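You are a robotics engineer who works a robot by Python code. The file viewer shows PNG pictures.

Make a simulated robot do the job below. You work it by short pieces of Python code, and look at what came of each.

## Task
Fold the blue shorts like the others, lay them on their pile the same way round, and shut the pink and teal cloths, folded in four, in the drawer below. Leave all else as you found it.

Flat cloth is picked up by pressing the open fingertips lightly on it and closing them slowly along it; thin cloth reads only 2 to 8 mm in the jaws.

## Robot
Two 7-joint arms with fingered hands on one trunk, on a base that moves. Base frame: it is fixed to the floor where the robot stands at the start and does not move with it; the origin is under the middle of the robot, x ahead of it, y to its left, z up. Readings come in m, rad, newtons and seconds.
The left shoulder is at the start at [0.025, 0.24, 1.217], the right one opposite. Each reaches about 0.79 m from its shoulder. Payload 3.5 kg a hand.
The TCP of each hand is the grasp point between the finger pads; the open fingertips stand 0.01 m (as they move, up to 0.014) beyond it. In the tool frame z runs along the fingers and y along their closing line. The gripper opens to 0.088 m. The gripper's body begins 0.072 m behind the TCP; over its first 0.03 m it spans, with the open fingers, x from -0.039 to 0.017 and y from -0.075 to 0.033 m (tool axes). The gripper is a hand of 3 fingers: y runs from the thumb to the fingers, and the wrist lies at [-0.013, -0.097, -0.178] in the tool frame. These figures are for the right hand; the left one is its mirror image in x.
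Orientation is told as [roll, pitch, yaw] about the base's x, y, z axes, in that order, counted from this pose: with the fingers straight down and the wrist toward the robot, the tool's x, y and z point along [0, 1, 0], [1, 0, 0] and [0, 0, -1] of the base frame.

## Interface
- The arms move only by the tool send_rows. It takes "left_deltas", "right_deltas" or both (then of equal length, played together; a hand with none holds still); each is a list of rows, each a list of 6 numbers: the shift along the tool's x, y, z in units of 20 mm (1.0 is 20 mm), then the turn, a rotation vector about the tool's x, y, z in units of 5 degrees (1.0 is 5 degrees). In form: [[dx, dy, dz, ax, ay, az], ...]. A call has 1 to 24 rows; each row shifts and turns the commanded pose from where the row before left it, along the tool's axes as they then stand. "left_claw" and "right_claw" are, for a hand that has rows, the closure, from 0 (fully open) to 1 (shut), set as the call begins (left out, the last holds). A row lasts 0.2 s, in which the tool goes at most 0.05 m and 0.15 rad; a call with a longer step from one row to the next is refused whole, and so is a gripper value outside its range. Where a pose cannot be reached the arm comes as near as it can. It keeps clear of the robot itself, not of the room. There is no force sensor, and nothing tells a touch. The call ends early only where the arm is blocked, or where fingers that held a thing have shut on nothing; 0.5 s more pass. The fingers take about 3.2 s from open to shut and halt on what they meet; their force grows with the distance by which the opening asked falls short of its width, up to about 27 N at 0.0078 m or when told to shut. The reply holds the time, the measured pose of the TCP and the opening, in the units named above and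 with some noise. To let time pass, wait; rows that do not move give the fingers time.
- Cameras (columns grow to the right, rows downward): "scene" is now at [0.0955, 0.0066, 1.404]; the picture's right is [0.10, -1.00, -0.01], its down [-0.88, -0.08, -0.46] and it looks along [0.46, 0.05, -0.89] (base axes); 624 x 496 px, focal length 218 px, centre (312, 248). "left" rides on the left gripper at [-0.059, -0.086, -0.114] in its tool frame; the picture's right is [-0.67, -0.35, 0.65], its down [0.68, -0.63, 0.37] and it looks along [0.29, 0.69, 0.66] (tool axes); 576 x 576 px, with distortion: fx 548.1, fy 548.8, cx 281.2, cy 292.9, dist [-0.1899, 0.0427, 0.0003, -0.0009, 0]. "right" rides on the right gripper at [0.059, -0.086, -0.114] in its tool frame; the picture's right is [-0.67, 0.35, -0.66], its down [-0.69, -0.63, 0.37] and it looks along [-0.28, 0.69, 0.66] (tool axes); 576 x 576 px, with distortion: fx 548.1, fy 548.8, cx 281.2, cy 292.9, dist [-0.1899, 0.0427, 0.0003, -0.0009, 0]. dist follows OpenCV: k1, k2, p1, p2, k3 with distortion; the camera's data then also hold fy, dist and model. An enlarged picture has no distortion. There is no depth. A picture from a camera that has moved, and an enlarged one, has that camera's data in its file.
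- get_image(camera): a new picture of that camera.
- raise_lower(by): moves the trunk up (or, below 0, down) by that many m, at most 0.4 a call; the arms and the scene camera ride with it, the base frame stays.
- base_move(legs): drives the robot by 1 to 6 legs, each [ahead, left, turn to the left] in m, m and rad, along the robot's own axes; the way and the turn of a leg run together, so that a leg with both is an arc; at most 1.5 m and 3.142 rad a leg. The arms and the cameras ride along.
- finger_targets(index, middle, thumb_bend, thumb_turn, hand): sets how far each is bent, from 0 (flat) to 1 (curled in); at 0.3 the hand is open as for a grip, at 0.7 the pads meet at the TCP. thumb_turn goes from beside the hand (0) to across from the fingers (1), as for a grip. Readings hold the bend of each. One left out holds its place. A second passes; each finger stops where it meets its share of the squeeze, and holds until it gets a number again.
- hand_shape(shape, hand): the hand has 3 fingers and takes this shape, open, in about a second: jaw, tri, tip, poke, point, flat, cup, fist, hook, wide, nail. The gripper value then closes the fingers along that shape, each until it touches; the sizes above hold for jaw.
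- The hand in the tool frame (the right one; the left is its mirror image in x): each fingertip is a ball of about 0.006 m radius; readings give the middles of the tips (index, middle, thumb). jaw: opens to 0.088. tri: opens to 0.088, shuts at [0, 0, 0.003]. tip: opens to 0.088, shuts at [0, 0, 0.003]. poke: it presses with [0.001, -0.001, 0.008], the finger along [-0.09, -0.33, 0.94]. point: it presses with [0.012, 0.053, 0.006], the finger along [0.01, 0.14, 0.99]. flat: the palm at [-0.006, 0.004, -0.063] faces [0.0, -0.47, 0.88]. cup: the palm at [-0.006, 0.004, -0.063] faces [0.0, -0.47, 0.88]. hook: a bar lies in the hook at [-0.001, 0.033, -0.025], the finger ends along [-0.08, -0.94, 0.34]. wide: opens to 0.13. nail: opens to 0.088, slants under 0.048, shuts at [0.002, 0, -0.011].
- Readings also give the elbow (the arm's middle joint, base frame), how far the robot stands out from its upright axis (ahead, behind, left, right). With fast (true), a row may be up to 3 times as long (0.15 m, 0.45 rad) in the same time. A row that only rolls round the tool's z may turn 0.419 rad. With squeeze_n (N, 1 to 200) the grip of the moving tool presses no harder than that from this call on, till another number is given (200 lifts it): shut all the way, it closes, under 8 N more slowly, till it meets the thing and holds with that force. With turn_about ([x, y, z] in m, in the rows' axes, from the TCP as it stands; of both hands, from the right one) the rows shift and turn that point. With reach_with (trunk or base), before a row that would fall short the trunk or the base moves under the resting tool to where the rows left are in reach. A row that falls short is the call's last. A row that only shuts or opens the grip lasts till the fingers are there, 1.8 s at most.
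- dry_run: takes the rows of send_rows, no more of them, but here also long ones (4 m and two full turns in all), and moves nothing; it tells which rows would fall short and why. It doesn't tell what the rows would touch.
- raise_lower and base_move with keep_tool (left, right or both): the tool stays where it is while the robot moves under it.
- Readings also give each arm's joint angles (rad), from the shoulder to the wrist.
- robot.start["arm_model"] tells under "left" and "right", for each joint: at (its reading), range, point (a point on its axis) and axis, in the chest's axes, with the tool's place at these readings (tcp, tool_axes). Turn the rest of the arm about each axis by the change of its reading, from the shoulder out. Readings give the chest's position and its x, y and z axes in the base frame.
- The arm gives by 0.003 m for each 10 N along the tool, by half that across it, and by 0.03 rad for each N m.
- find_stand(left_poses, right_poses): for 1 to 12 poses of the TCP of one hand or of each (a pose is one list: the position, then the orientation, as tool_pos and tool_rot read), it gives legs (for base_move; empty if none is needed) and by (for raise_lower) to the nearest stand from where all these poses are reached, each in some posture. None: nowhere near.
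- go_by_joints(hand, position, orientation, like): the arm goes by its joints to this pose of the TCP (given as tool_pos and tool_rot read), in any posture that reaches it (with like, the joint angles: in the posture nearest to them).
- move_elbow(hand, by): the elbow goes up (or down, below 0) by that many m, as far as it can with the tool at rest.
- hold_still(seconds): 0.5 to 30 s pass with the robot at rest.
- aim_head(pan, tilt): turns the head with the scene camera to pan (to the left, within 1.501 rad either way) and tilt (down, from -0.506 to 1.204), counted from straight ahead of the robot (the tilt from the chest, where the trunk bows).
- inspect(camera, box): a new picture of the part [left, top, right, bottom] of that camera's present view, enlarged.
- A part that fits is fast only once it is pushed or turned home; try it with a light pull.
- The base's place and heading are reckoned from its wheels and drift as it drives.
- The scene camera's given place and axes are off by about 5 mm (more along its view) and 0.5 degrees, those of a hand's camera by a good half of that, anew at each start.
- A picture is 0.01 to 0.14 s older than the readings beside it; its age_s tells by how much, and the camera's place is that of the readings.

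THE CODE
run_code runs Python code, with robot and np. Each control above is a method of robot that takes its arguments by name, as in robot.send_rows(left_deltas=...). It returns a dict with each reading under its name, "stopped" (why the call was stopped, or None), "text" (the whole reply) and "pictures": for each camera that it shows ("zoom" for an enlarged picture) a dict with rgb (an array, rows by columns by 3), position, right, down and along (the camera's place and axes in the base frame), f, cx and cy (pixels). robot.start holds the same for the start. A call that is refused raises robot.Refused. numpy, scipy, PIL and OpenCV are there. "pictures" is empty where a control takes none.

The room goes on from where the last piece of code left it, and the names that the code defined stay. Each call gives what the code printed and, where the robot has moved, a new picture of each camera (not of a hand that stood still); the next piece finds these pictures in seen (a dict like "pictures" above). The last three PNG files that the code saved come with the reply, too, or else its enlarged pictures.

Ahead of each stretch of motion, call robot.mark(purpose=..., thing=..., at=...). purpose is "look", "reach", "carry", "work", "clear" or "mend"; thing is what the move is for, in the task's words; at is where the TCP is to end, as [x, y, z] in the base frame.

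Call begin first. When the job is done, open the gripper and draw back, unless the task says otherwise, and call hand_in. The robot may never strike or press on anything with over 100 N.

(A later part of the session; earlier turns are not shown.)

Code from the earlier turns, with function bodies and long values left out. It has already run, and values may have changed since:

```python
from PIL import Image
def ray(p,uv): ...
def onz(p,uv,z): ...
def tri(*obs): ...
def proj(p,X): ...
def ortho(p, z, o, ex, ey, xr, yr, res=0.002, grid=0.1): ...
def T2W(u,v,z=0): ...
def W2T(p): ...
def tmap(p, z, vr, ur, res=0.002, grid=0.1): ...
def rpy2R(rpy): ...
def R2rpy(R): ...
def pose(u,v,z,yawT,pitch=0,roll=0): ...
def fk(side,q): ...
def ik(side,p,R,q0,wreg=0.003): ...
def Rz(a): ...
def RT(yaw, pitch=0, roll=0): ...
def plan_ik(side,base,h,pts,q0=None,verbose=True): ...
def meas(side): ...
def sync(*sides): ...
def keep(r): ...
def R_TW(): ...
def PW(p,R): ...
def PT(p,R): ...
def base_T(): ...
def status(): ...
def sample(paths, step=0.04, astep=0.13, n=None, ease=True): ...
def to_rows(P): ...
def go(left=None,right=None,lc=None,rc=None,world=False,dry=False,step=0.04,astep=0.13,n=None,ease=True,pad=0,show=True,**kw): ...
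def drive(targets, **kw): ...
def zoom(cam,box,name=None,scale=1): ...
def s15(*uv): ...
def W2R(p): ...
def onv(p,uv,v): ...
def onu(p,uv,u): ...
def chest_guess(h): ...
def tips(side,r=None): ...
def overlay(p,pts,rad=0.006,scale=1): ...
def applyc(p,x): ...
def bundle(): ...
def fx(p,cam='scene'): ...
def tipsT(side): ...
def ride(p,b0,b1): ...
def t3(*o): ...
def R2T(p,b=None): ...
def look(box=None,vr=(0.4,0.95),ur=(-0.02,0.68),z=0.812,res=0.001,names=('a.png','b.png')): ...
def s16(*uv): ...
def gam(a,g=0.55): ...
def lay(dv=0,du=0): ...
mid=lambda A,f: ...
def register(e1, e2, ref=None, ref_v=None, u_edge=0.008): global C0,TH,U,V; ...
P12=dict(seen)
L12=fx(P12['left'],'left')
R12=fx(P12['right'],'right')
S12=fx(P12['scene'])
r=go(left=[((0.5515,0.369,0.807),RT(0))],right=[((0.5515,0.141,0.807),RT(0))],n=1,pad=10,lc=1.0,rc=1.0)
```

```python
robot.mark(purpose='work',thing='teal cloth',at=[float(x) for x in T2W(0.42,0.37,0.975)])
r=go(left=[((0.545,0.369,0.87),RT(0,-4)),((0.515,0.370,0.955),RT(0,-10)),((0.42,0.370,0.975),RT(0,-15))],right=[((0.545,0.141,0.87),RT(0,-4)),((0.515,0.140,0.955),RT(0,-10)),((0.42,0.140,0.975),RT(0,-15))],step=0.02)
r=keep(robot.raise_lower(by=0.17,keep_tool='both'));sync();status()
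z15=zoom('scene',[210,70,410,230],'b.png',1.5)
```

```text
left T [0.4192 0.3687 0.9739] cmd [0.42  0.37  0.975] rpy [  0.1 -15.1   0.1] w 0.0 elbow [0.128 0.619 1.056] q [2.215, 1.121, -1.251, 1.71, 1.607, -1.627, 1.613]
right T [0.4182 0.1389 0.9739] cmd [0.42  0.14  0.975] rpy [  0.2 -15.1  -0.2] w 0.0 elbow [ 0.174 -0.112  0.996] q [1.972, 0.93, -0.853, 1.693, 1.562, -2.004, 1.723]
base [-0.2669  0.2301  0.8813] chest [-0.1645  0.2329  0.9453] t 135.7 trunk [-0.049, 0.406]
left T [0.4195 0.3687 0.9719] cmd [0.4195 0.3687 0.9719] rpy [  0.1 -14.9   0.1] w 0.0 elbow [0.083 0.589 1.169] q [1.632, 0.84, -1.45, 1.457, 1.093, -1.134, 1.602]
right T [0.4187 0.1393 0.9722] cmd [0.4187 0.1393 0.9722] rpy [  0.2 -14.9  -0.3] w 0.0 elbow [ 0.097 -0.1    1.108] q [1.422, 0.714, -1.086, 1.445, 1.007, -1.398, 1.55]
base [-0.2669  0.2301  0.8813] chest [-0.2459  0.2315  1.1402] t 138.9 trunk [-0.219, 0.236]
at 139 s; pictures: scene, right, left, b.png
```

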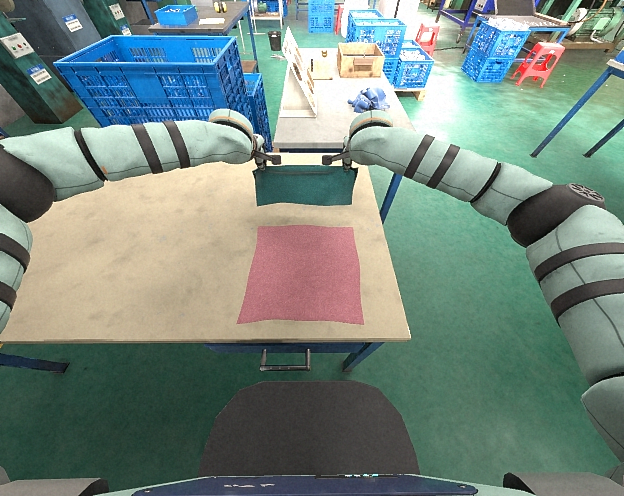

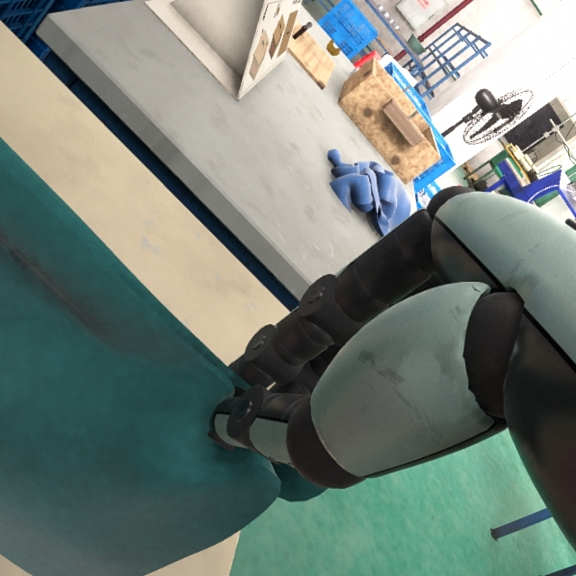

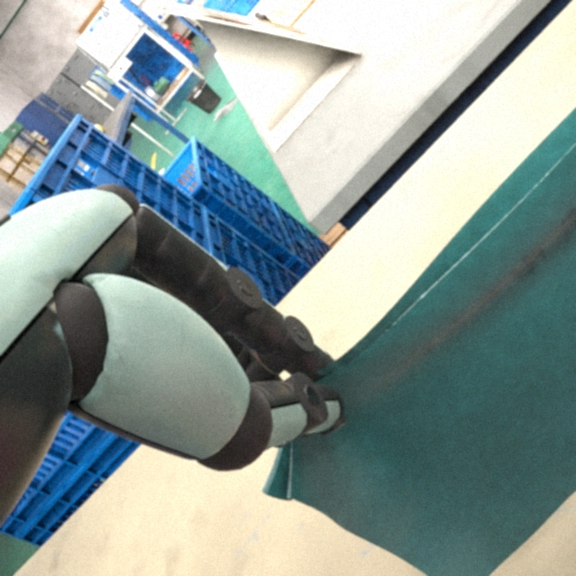

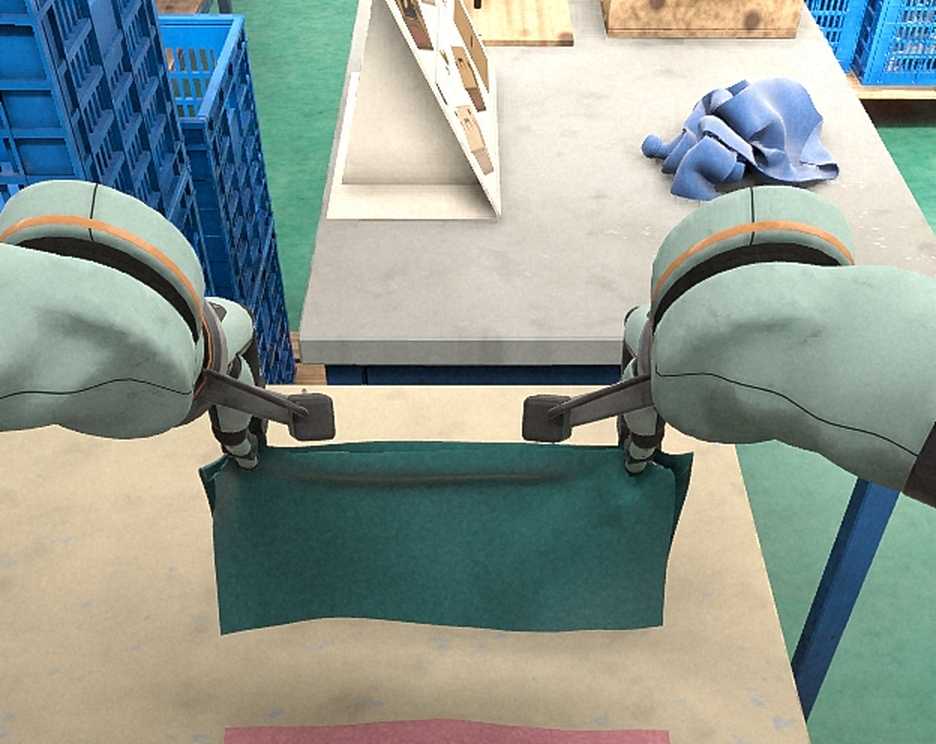

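```python
robot.mark(purpose='work',thing='teal cloth',at=[float(x) for x in T2W(0.042,0.70,0.817)])
r=drive([(-0.44,0.56,0)])
p=fx(robot.get_image(camera='scene')['pictures']['scene'])
Z15=look(None,vr=(0.0,0.85),ur=(-0.06,0.5),z=0.801)
```

```text
legs [[-0.171  0.331 -0.015]]
left T [0.2494 0.6954 0.9739] cmd [0.2494 0.6954 0.9739] rpy [  0.1 -14.8  -0.8] w 0.0 elbow [-0.082  0.921  1.17 ] q [1.635, 0.841, -1.45, 1.457, 1.098, -1.136, 1.599]
right T [0.2447 0.466  0.9741] cmd [0.2447 0.466  0.9741] rpy [  0.2 -15.   -1.1] w 0.0 elbow [-0.08   0.232  1.108] q [1.424, 0.714, -1.084, 1.449, 1.009, -1.401, 1.55]
base [-0.4386  0.5666 -0.4938] chest [-0.4181  0.5699  1.1403] t 141.7 trunk [-0.218, 0.237]
at 142 s; pictures: scene, right, left, b.png, a.png
```

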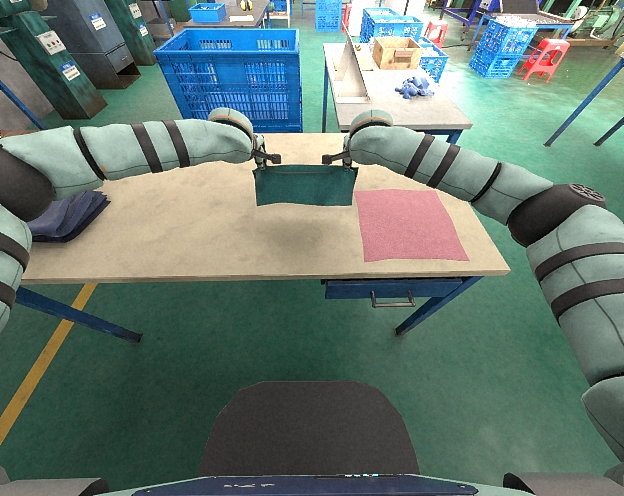

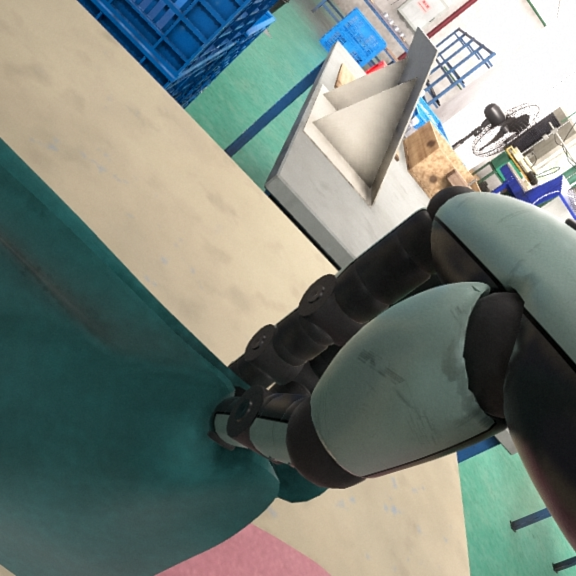

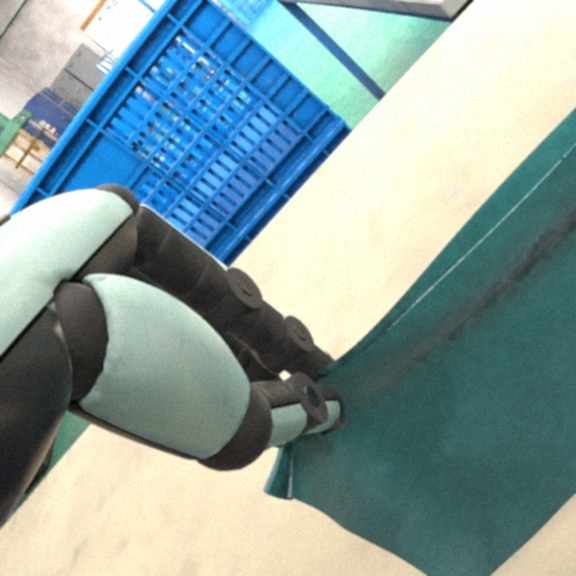

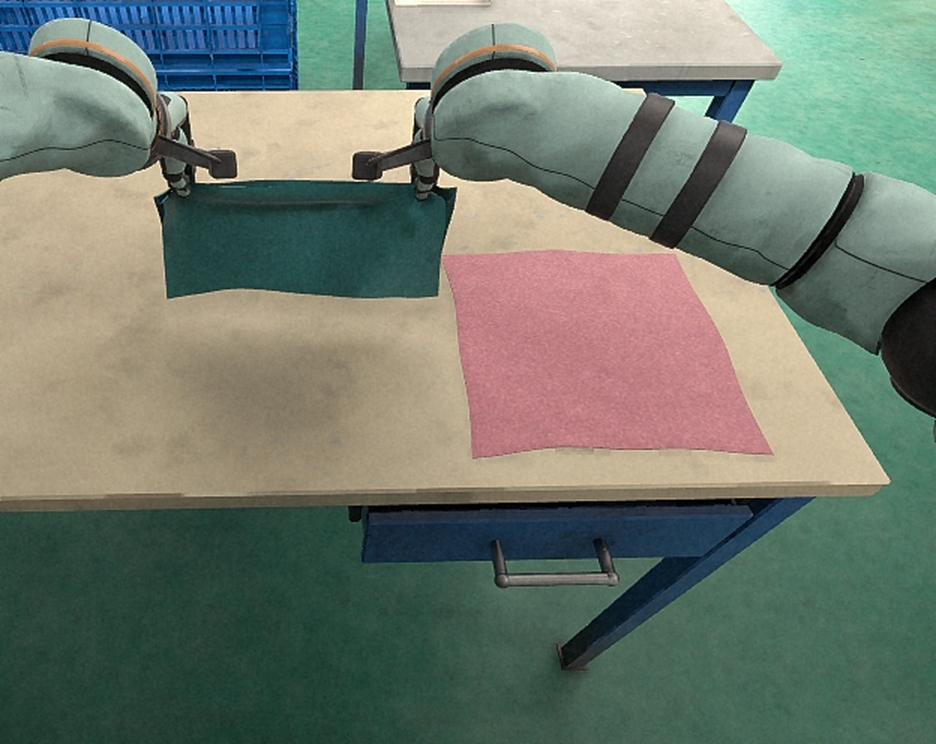

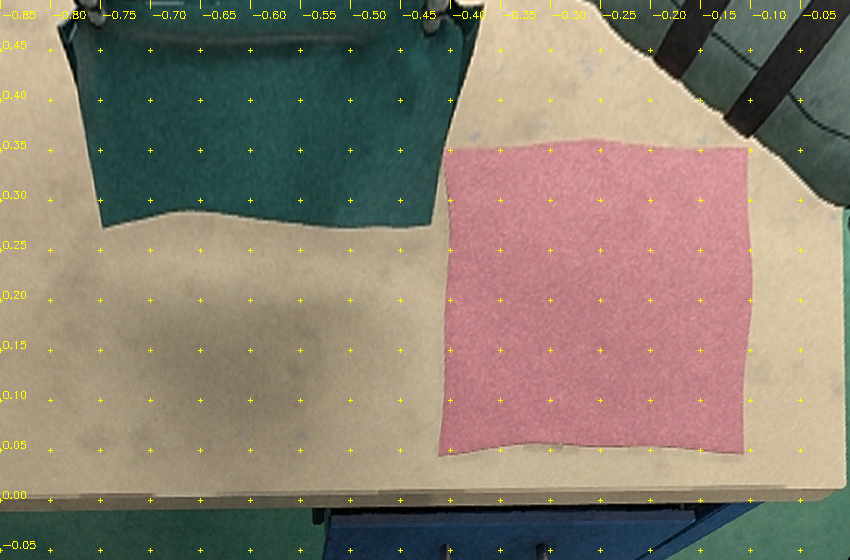

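```python
def lay1(vc,half=0.115,u_end=0.045):
    pts=[(0.180,0.945,-20),(0.160,0.92,-23),(0.080,0.862,-31),(0.023,0.828,-37),(0.0,0.816,-40)]
    return [((u_end+u,vc+half,z),RT(0,p)) for u,z,p in pts],[((u_end+u,vc-half,z),RT(0,p)) for u,z,p in pts]
Lw,Rw=lay1(0.581)
r=go(left=Lw+[((0.0,0.696,0.83),RT(0,-35))],right=Rw+[((0.0,0.466,0.83),RT(0,-35))],dry=True)
if 'every row is in reach' in r['text']:
    r=go(left=Lw,right=Rw,step=0.015)
    Z15=look(None,vr=(0.35,0.85),ur=(-0.06,0.3),z=0.803)
```

```text
9 rows: every row is in reach
left fingertips at the last pose, as now bent (base frame): [[0.894, 0.316, 0.828], [0.903, 0.328, 0.826], [0.89, 0.326, 0.823]]
right fingertips at the last pose, as now bent (base frame): [[0.731, 0.171, 0.828], [0.721, 0.161, 0.828], [0.722, 0.176, 0.822]]
left T [0.0445 0.6946 0.8164] cmd [0.045 0.696 0.816] rpy [ -0.1 -39.9  -0.2] w 0.0 elbow [-0.156  0.974  1.   ] q [0.977, 0.833, -1.583, 2.084, 0.065, -1.862, 2.48]
right T [0.0441 0.4656 0.8167] cmd [0.045 0.466 0.816] rpy [  0.4 -40.   -0.3] w 0.0 elbow [-0.193  0.174  0.948] q [0.766, 0.73, -1.332, 2.053, -0.073, -1.749, 2.217]
base [-0.4386  0.5666 -0.4938] chest [-0.4196  0.5689  1.1405] t 148.0 trunk [-0.218, 0.237]
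at 148 s; pictures: scene, right, left, b.png, a.png
```

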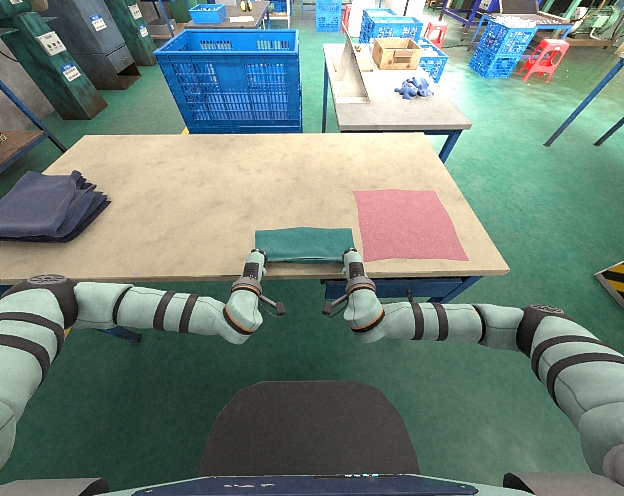

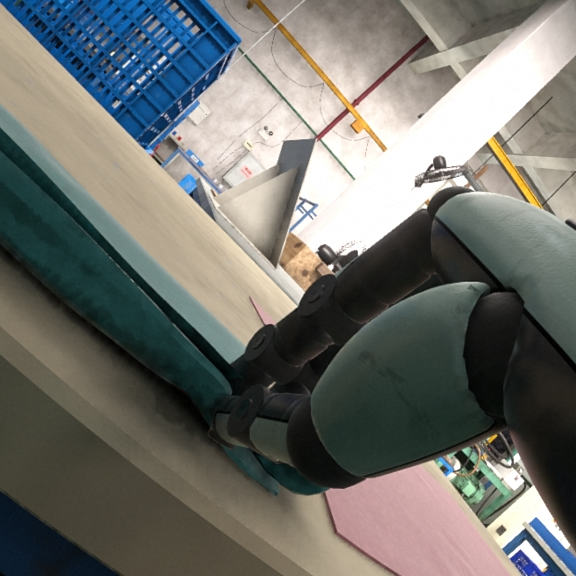

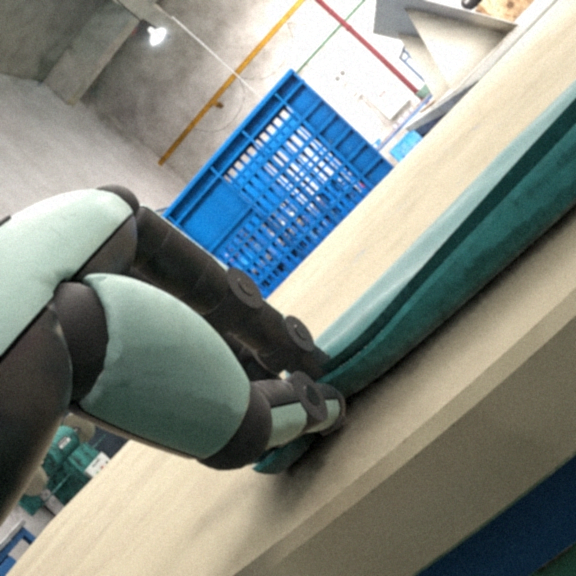

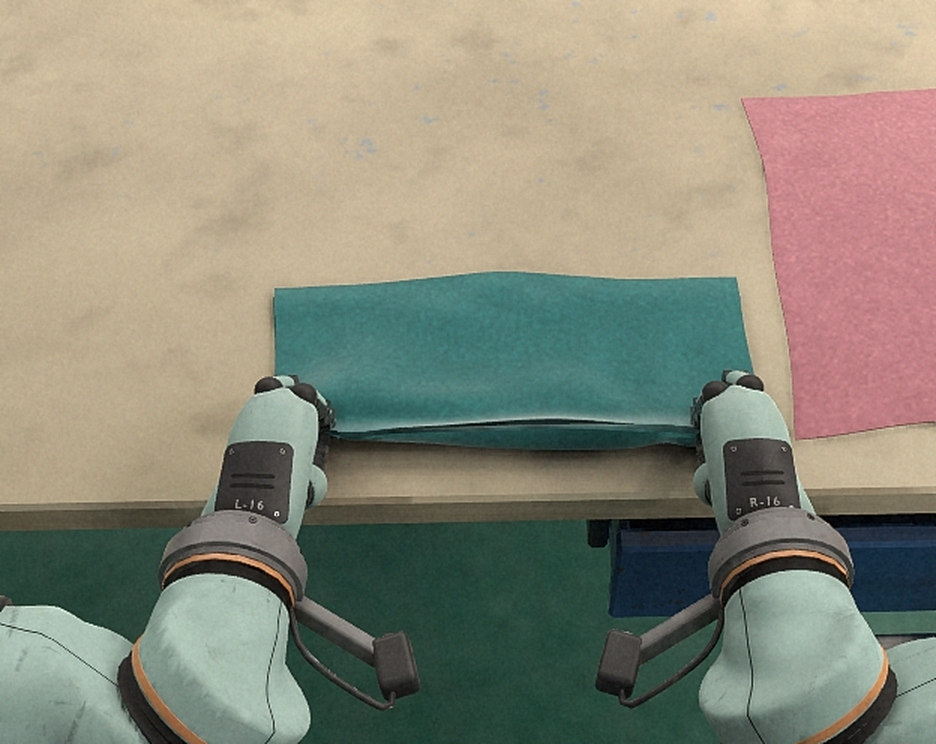

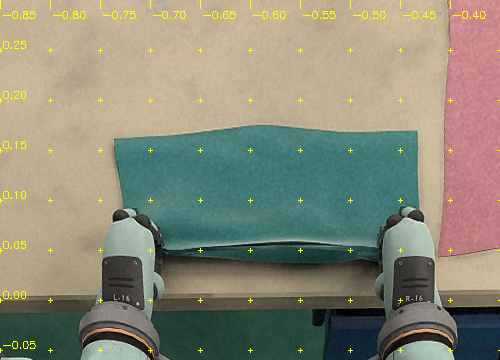

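```python
robot.mark(purpose='clear',thing='teal cloth',at=[float(x) for x in T2W(0.0,0.70,0.86)])
r=go(left=[((0.043,0.696,0.821),RT(0,-40))],right=[((0.043,0.466,0.821),RT(0,-40))],n=3,pad=2,ease=False,lc=0.75,rc=0.75,show=False)
r=go(left=[((0.02,0.696,0.820),RT(0,-39)),((-0.005,0.696,0.826),RT(0,-36)),((-0.005,0.70,0.875),RT(0,-22))],right=[((0.02,0.466,0.820),RT(0,-39)),((-0.005,0.466,0.826),RT(0,-36)),((-0.005,0.45,0.875),RT(0,-22))],step=0.015)
Z15=look(None,vr=(0.35,0.85),ur=(-0.06,0.3),z=0.803)
```

```text
left T [-0.0025  0.6992  0.8748] cmd [-0.005  0.7    0.875] rpy [  0.2 -22.2  -0.3] w 0.0229 elbow [-0.158  0.999  1.032] q [1.009, 0.951, -1.335, 2.417, 0.637, -2.002, 2.316]
right T [-0.0028  0.4505  0.8752] cmd [-0.005  0.45   0.875] rpy [ -0.  -22.2   0.1] w 0.0218 elbow [-0.199  0.156  0.958] q [0.726, 0.792, -1.035, 2.395, 0.539, -2.011, 2.018]
base [-0.4386  0.5666 -0.4938] chest [-0.4192  0.5689  1.1405] t 152.0 trunk [-0.218, 0.237]
at 152 s; pictures: scene, right, left, b.png, a.png
```

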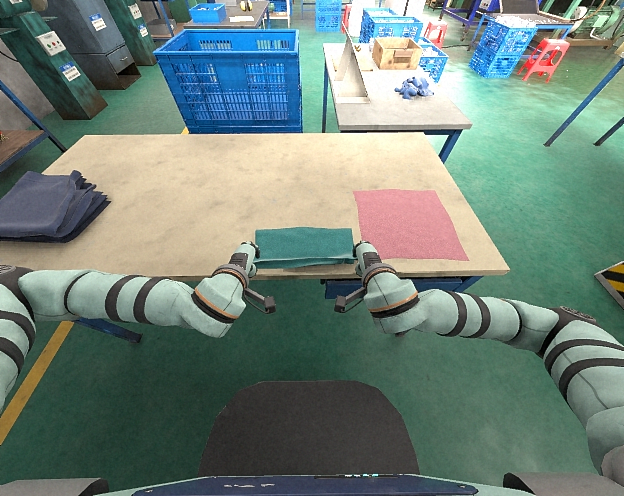

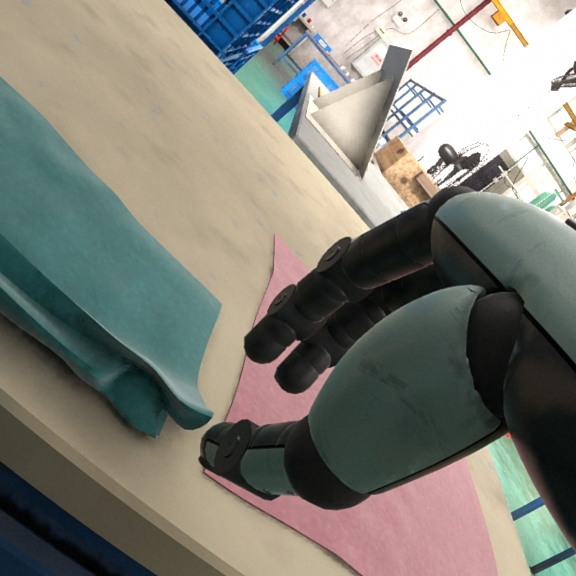

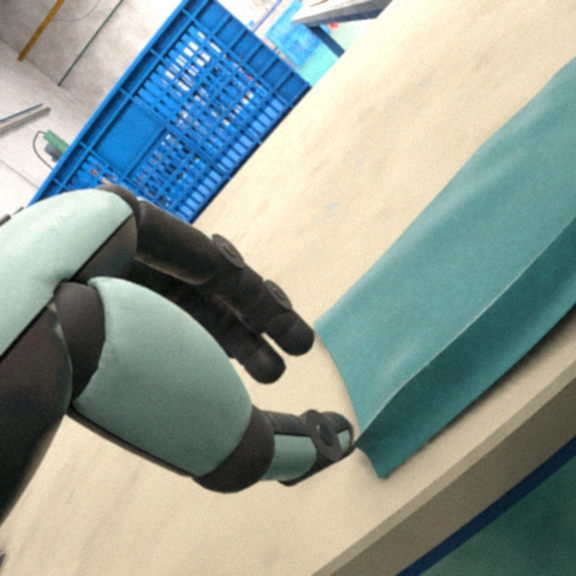

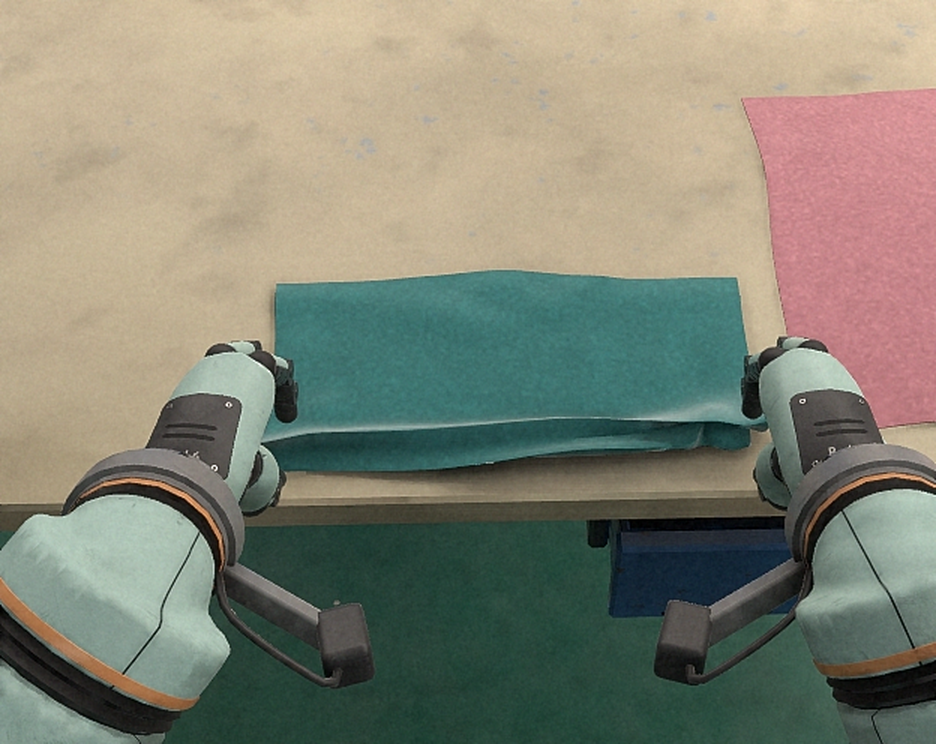

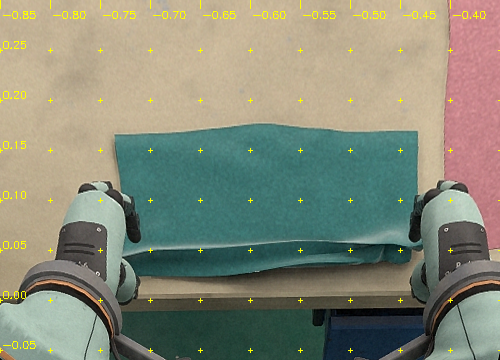

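```python
zr_=zoom('right',[20,260,240,480]);zl_=zoom('left',[290,290,510,510]);Image.fromarray(gam(np.hstack([zl_['rgb'],zr_['rgb']]),0.7)).save('a.png')
zq=zoom('scene',[290,220,394,280],'b.png',1.6);Image.fromarray(gam(np.array(Image.open('b.png')),0.7)).save('b.png')
R13=fx(seen['right'],'right');L13=fx(seen['left'],'left')
Image.fromarray(gam(np.hstack([tmap(L13,0.803,(0.58,0.8),(-0.02,0.22),0.0005,0.05),tmap(R13,0.803,(0.38,0.6),(-0.02,0.22),0.0005,0.05)]),0.7)).save('c.png')
```

```text
at 152 s; pictures: a.png, b.png, c.png
```

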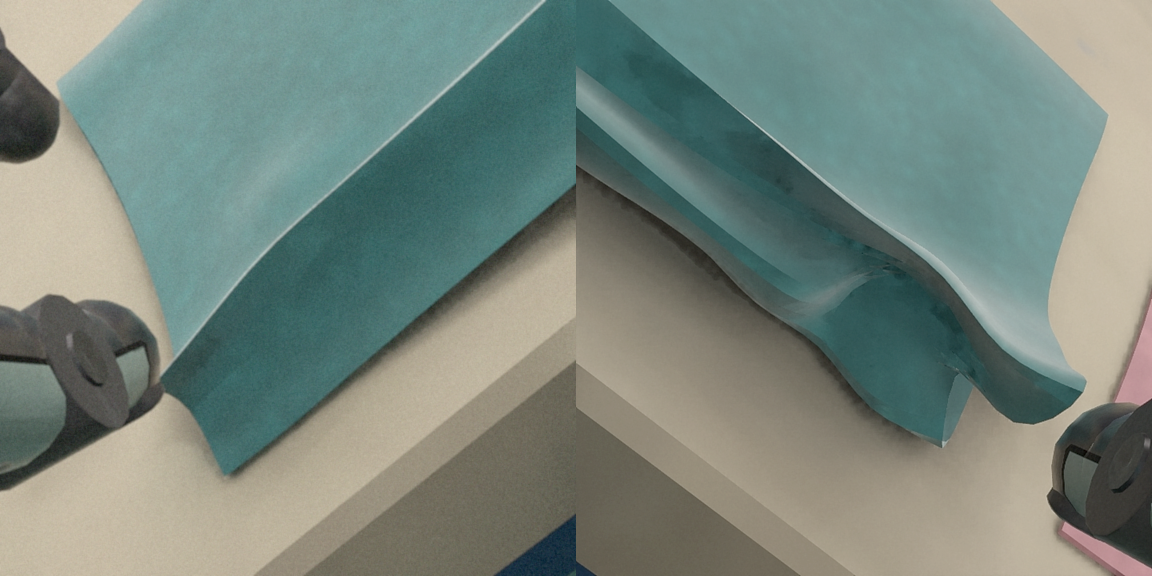

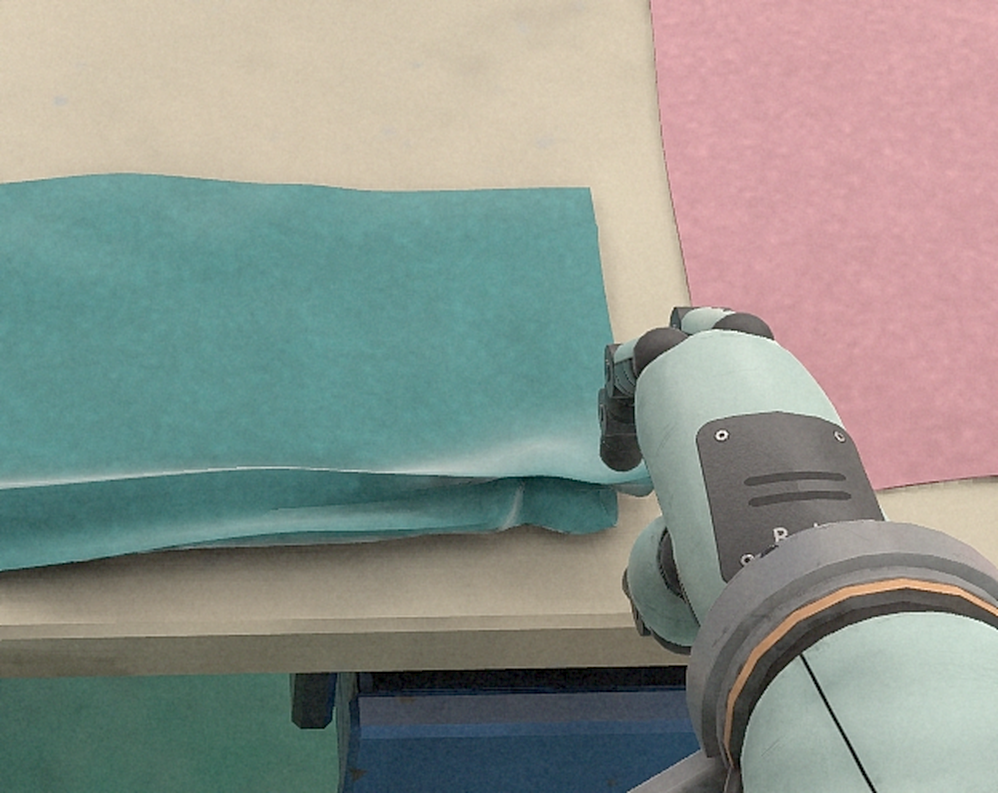

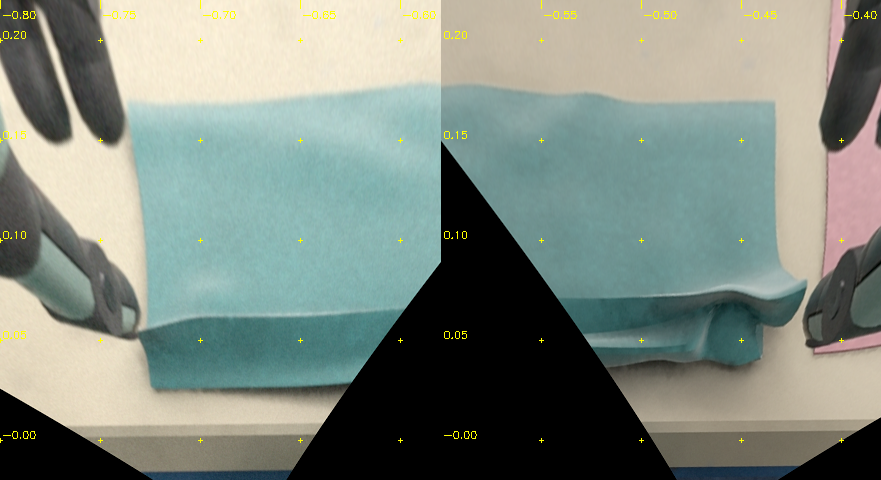

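```python
robot.mark(purpose='reach',thing='pink cloth',at=[float(x) for x in T2W(0.199,0.368,0.807)])
r=drive([(-0.44,0.35,0)])
Z16=look(None,vr=(0.0,0.8),ur=(-0.06,0.42),z=0.801)
```

```text
legs [[-0.001 -0.217  0.009]]
left T [-0.0036  0.4839  0.8748] cmd [-0.0036  0.4839  0.8748] rpy [  0.3 -22.2   0.4] w 0.0229 elbow [-0.162  0.782  1.032] q [1.007, 0.953, -1.335, 2.417, 0.635, -2.0, 2.316]
right T [-0.0011  0.2346  0.8746] cmd [-0.0011  0.2346  0.8746] rpy [  0.1 -22.2   0.8] w 0.0218 elbow [-0.195 -0.061  0.958] q [0.724, 0.794, -1.037, 2.393, 0.538, -2.007, 2.018]
base [-0.4365  0.3517  0.2511] chest [-0.4188  0.3482  1.1404] t 154.1 trunk [-0.218, 0.237]
at 154 s; pictures: scene, right, left, b.png, a.png
```

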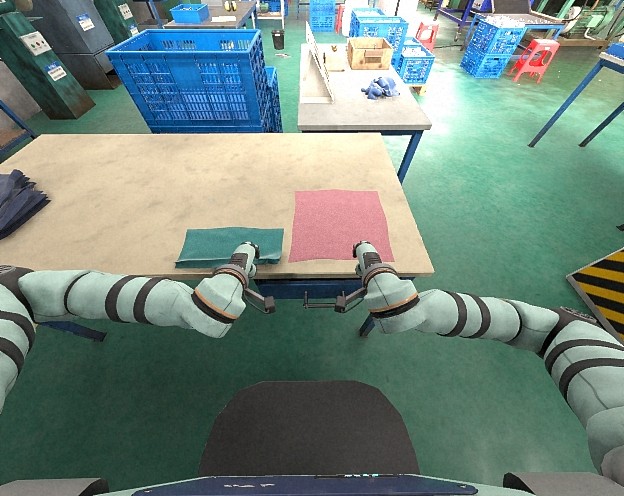

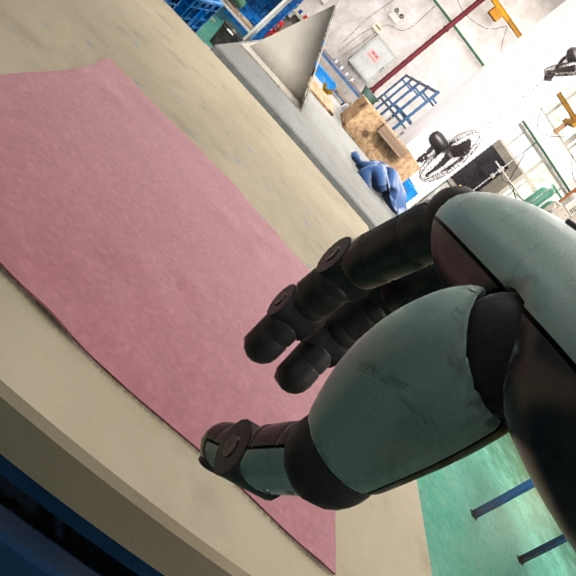

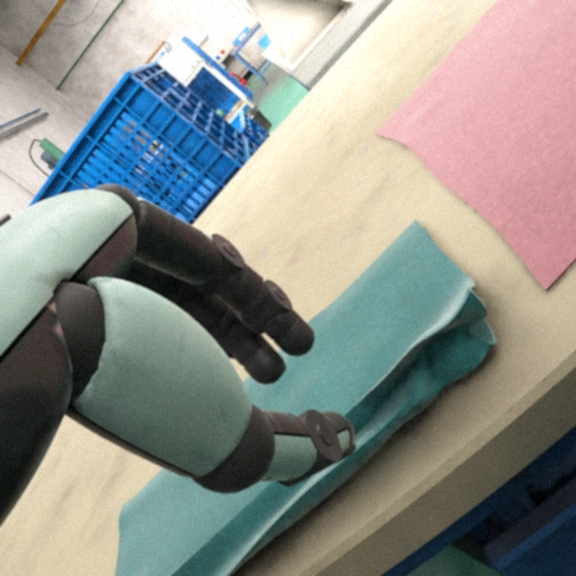

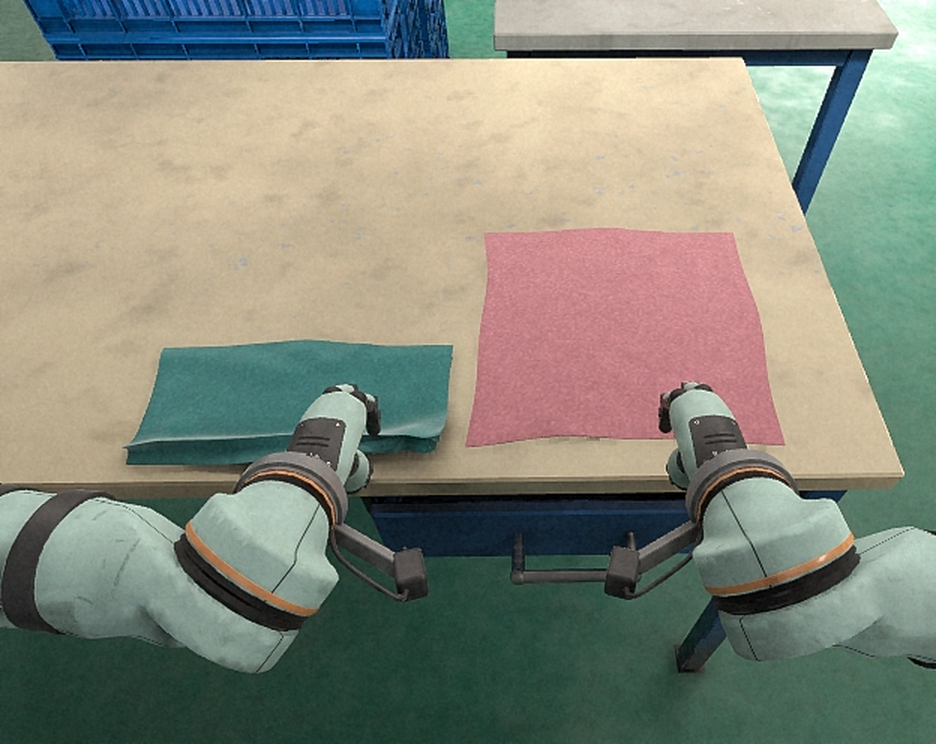

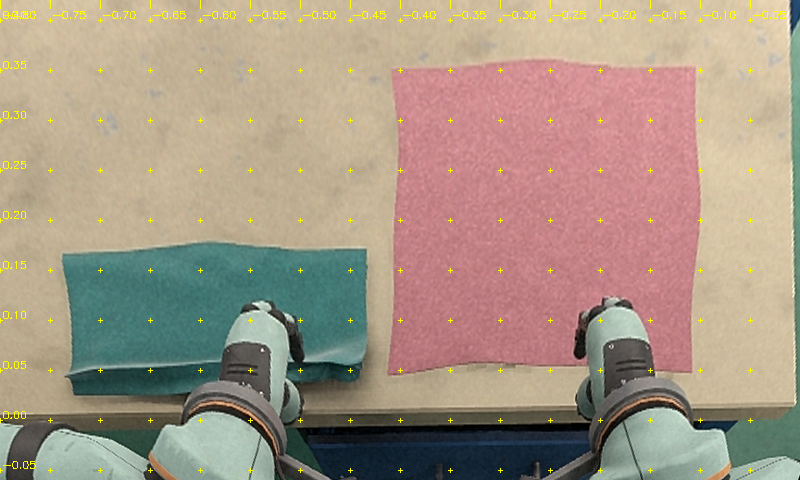

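```python
UP=0.2015
Lw=[((0.13,0.40,0.875),RT(0,-7)),((UP,0.368,0.828),RT(0))];Rw=[((0.13,0.16,0.875),RT(0,-7)),((UP,0.138,0.828),RT(0))]
L2,R2=lay1(0.253)
r=go(left=Lw+[((UP,0.368,0.807),RT(0)),((0.22,0.368,0.96),RT(0,-15))]+L2+[((0.0,0.368,0.83),RT(0,-35))],right=Rw+[((UP,0.138,0.807),RT(0)),((0.22,0.138,0.96),RT(0,-15))]+R2+[((0.0,0.138,0.83),RT(0,-35))],dry=True)
if 'every row is in reach' in r['text']:
    robot.mark(purpose='reach',thing='pink cloth',at=[float(x) for x in T2W(UP,0.368,0.807)])
    r=go(left=Lw,right=Rw,lc=0.655,rc=0.655,step=0.03,show=False)
    r=go(left=[((UP,0.368,0.807),RT(0))],right=[((UP,0.138,0.807),RT(0))],step=0.008)
    print(tipsT('left'),tipsT('right'))
```

```text
29 rows: every row is in reach
left fingertips at the last pose, as now bent (base frame): [[0.658, 0.091, 0.837], [0.668, 0.101, 0.837], [0.642, 0.117, 0.818]]
right fingertips at the last pose, as now bent (base frame): [[0.494, -0.055, 0.838], [0.483, -0.065, 0.838], [0.472, -0.038, 0.818]]
left T [0.2011 0.368  0.8103] cmd [0.2015 0.368  0.807 ] rpy [ 0.1 -0.3  0.1] w 0.0304 elbow [-0.079  0.598  1.048] q [1.349, 0.363, -1.255, 1.091, 1.021, -1.272, 1.541]
right T [0.2015 0.1389 0.8104] cmd [0.2015 0.138  0.807 ] rpy [0.2 0.  0.1] w 0.0299 elbow [-0.13  -0.04   1.025] q [1.04, 0.801, -0.944, 1.384, 1.026, -1.203, 1.204]
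base [-0.4366  0.3518  0.2511] chest [-0.4196  0.3491  1.1412] t 157.9 trunk [-0.218, 0.237]
[[0.2214 0.3625 0.8076]
 [0.2217 0.3769 0.8078]
 [0.1806 0.3675 0.808 ]] [[0.2222 0.1442 0.8068]
 [0.2224 0.1289 0.8071]
 [0.1796 0.1387 0.8072]]
at 158 s; pictures: scene, right, left
```

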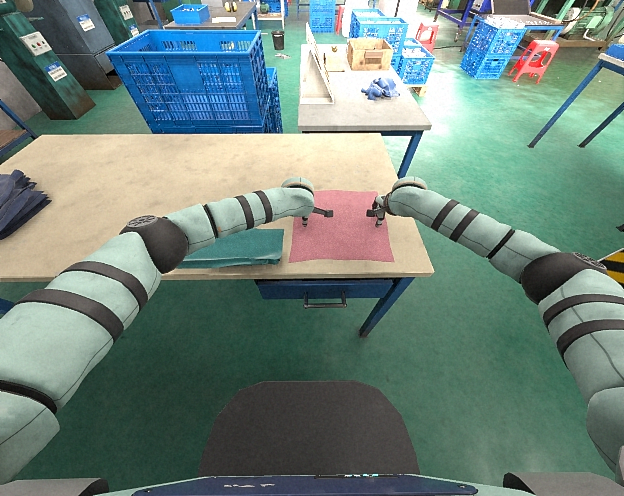

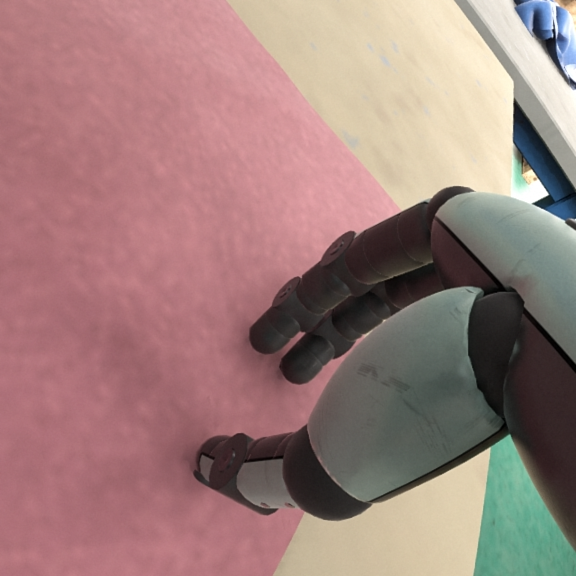

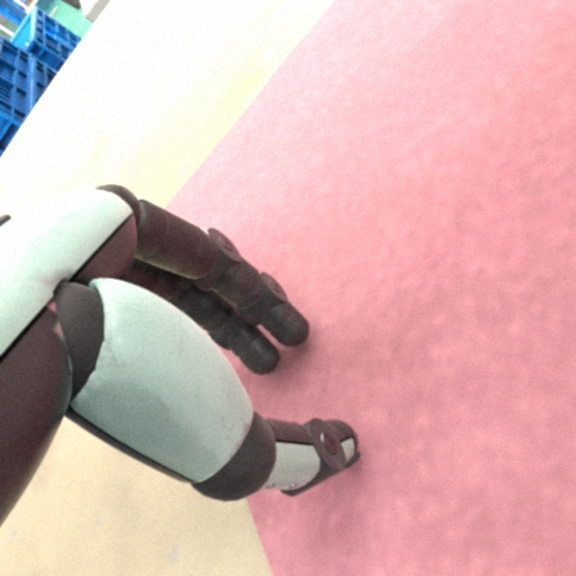

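```python
robot.mark(purpose='work',thing='pink cloth',at=[float(x) for x in T2W(UP-0.009,0.368,0.807)])
r=go(left=[((UP-0.009,0.368,0.8073),RT(0))],right=[((UP-0.009,0.138,0.8073),RT(0))],n=5,ease=False,pad=3,lc=1.0,rc=1.0)
print(r['left_fingertips'],r['right_fingertips'])
Z16=look([280,180,405,275],vr=(0.0,0.5),ur=(-0.02,0.42),z=0.801)
```

```text
left T [0.1929 0.3682 0.8113] cmd [0.1925 0.368  0.8073] rpy [ 0.1 -0.3  0.3] w 0.0 elbow [-0.079  0.604  1.046] q [1.34, 0.38, -1.255, 1.145, 1.018, -1.306, 1.58]
right T [0.1921 0.1397 0.8109] cmd [0.1925 0.138  0.8073] rpy [ 0.2 -0.1  0.1] w 0.0 elbow [-0.134 -0.046  1.024] q [1.021, 0.82, -0.941, 1.438, 1.018, -1.222, 1.237]
base [-0.4366  0.3518  0.2511] chest [-0.4199  0.3492  1.1411] t 160.0 trunk [-0.218, 0.237]
[[-0.005, 0.0027, 0.0043], [0.009, 0.0005, 0.0041], [0.0002, -0.0096, 0.0032]] [[0.0045, 0.0042, 0.0047], [-0.0095, 0.004, 0.0038], [-0.0001, -0.0051, 0.0033]]
at 160 s; pictures: scene, right, left, b.png, a.png
```

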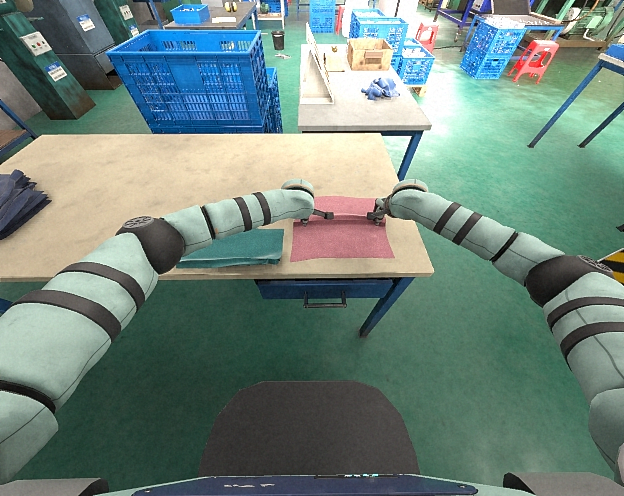

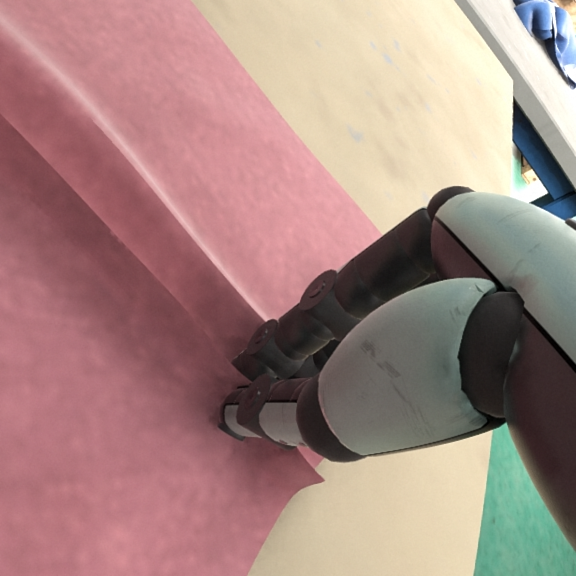

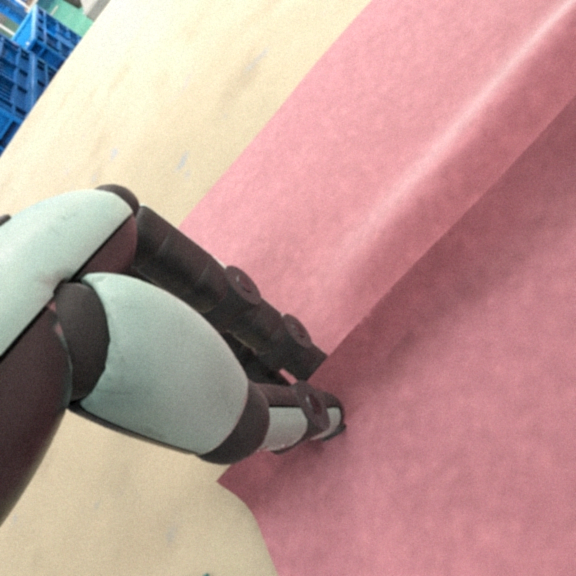

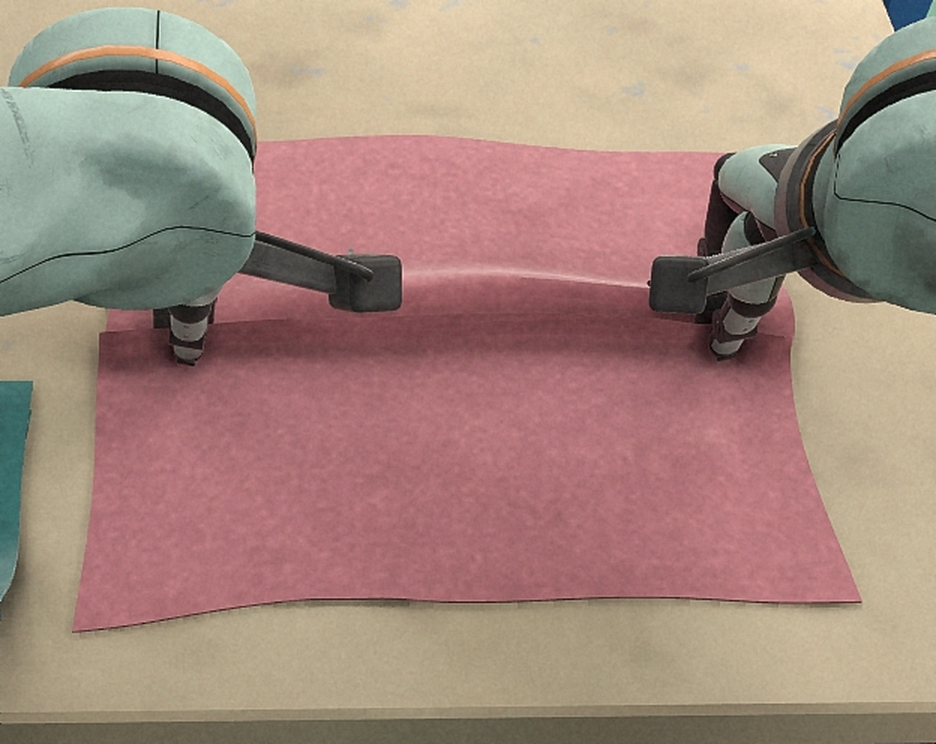

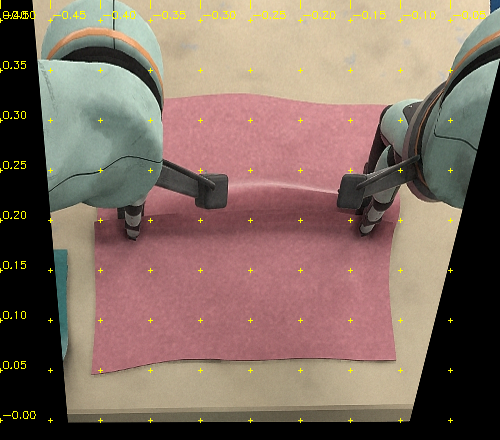

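```python
robot.mark(purpose='work',thing='pink cloth',at=[float(x) for x in T2W(0.225,0.368,0.965)])
r=go(left=[((0.198,0.368,0.88),RT(0,-6)),((0.228,0.3685,0.968),RT(0,-16))],right=[((0.198,0.138,0.88),RT(0,-6)),((0.228,0.1375,0.968),RT(0,-16))],step=0.018)
z17=fx(zoom('scene',[275,140,435,268],'b.png',1.5))
```

```text
left T [0.2284 0.369  0.968 ] cmd [0.228  0.3685 0.968 ] rpy [  0.1 -16.    0.1] w 0.0 elbow [-0.067  0.628  1.109] q [1.499, 0.517, -1.161, 1.379, 0.97, -1.482, 1.693]
right T [0.2286 0.1382 0.9687] cmd [0.228  0.1375 0.968 ] rpy [  0.2 -15.8   0.1] w 0.0 elbow [-0.128 -0.068  1.08 ] q [1.159, 0.956, -0.838, 1.634, 0.995, -1.318, 1.33]
base [-0.4366  0.3518  0.2511] chest [-0.4174  0.349   1.1413] t 162.8 trunk [-0.218, 0.237]
at 163 s; pictures: scene, right, left, b.png
```

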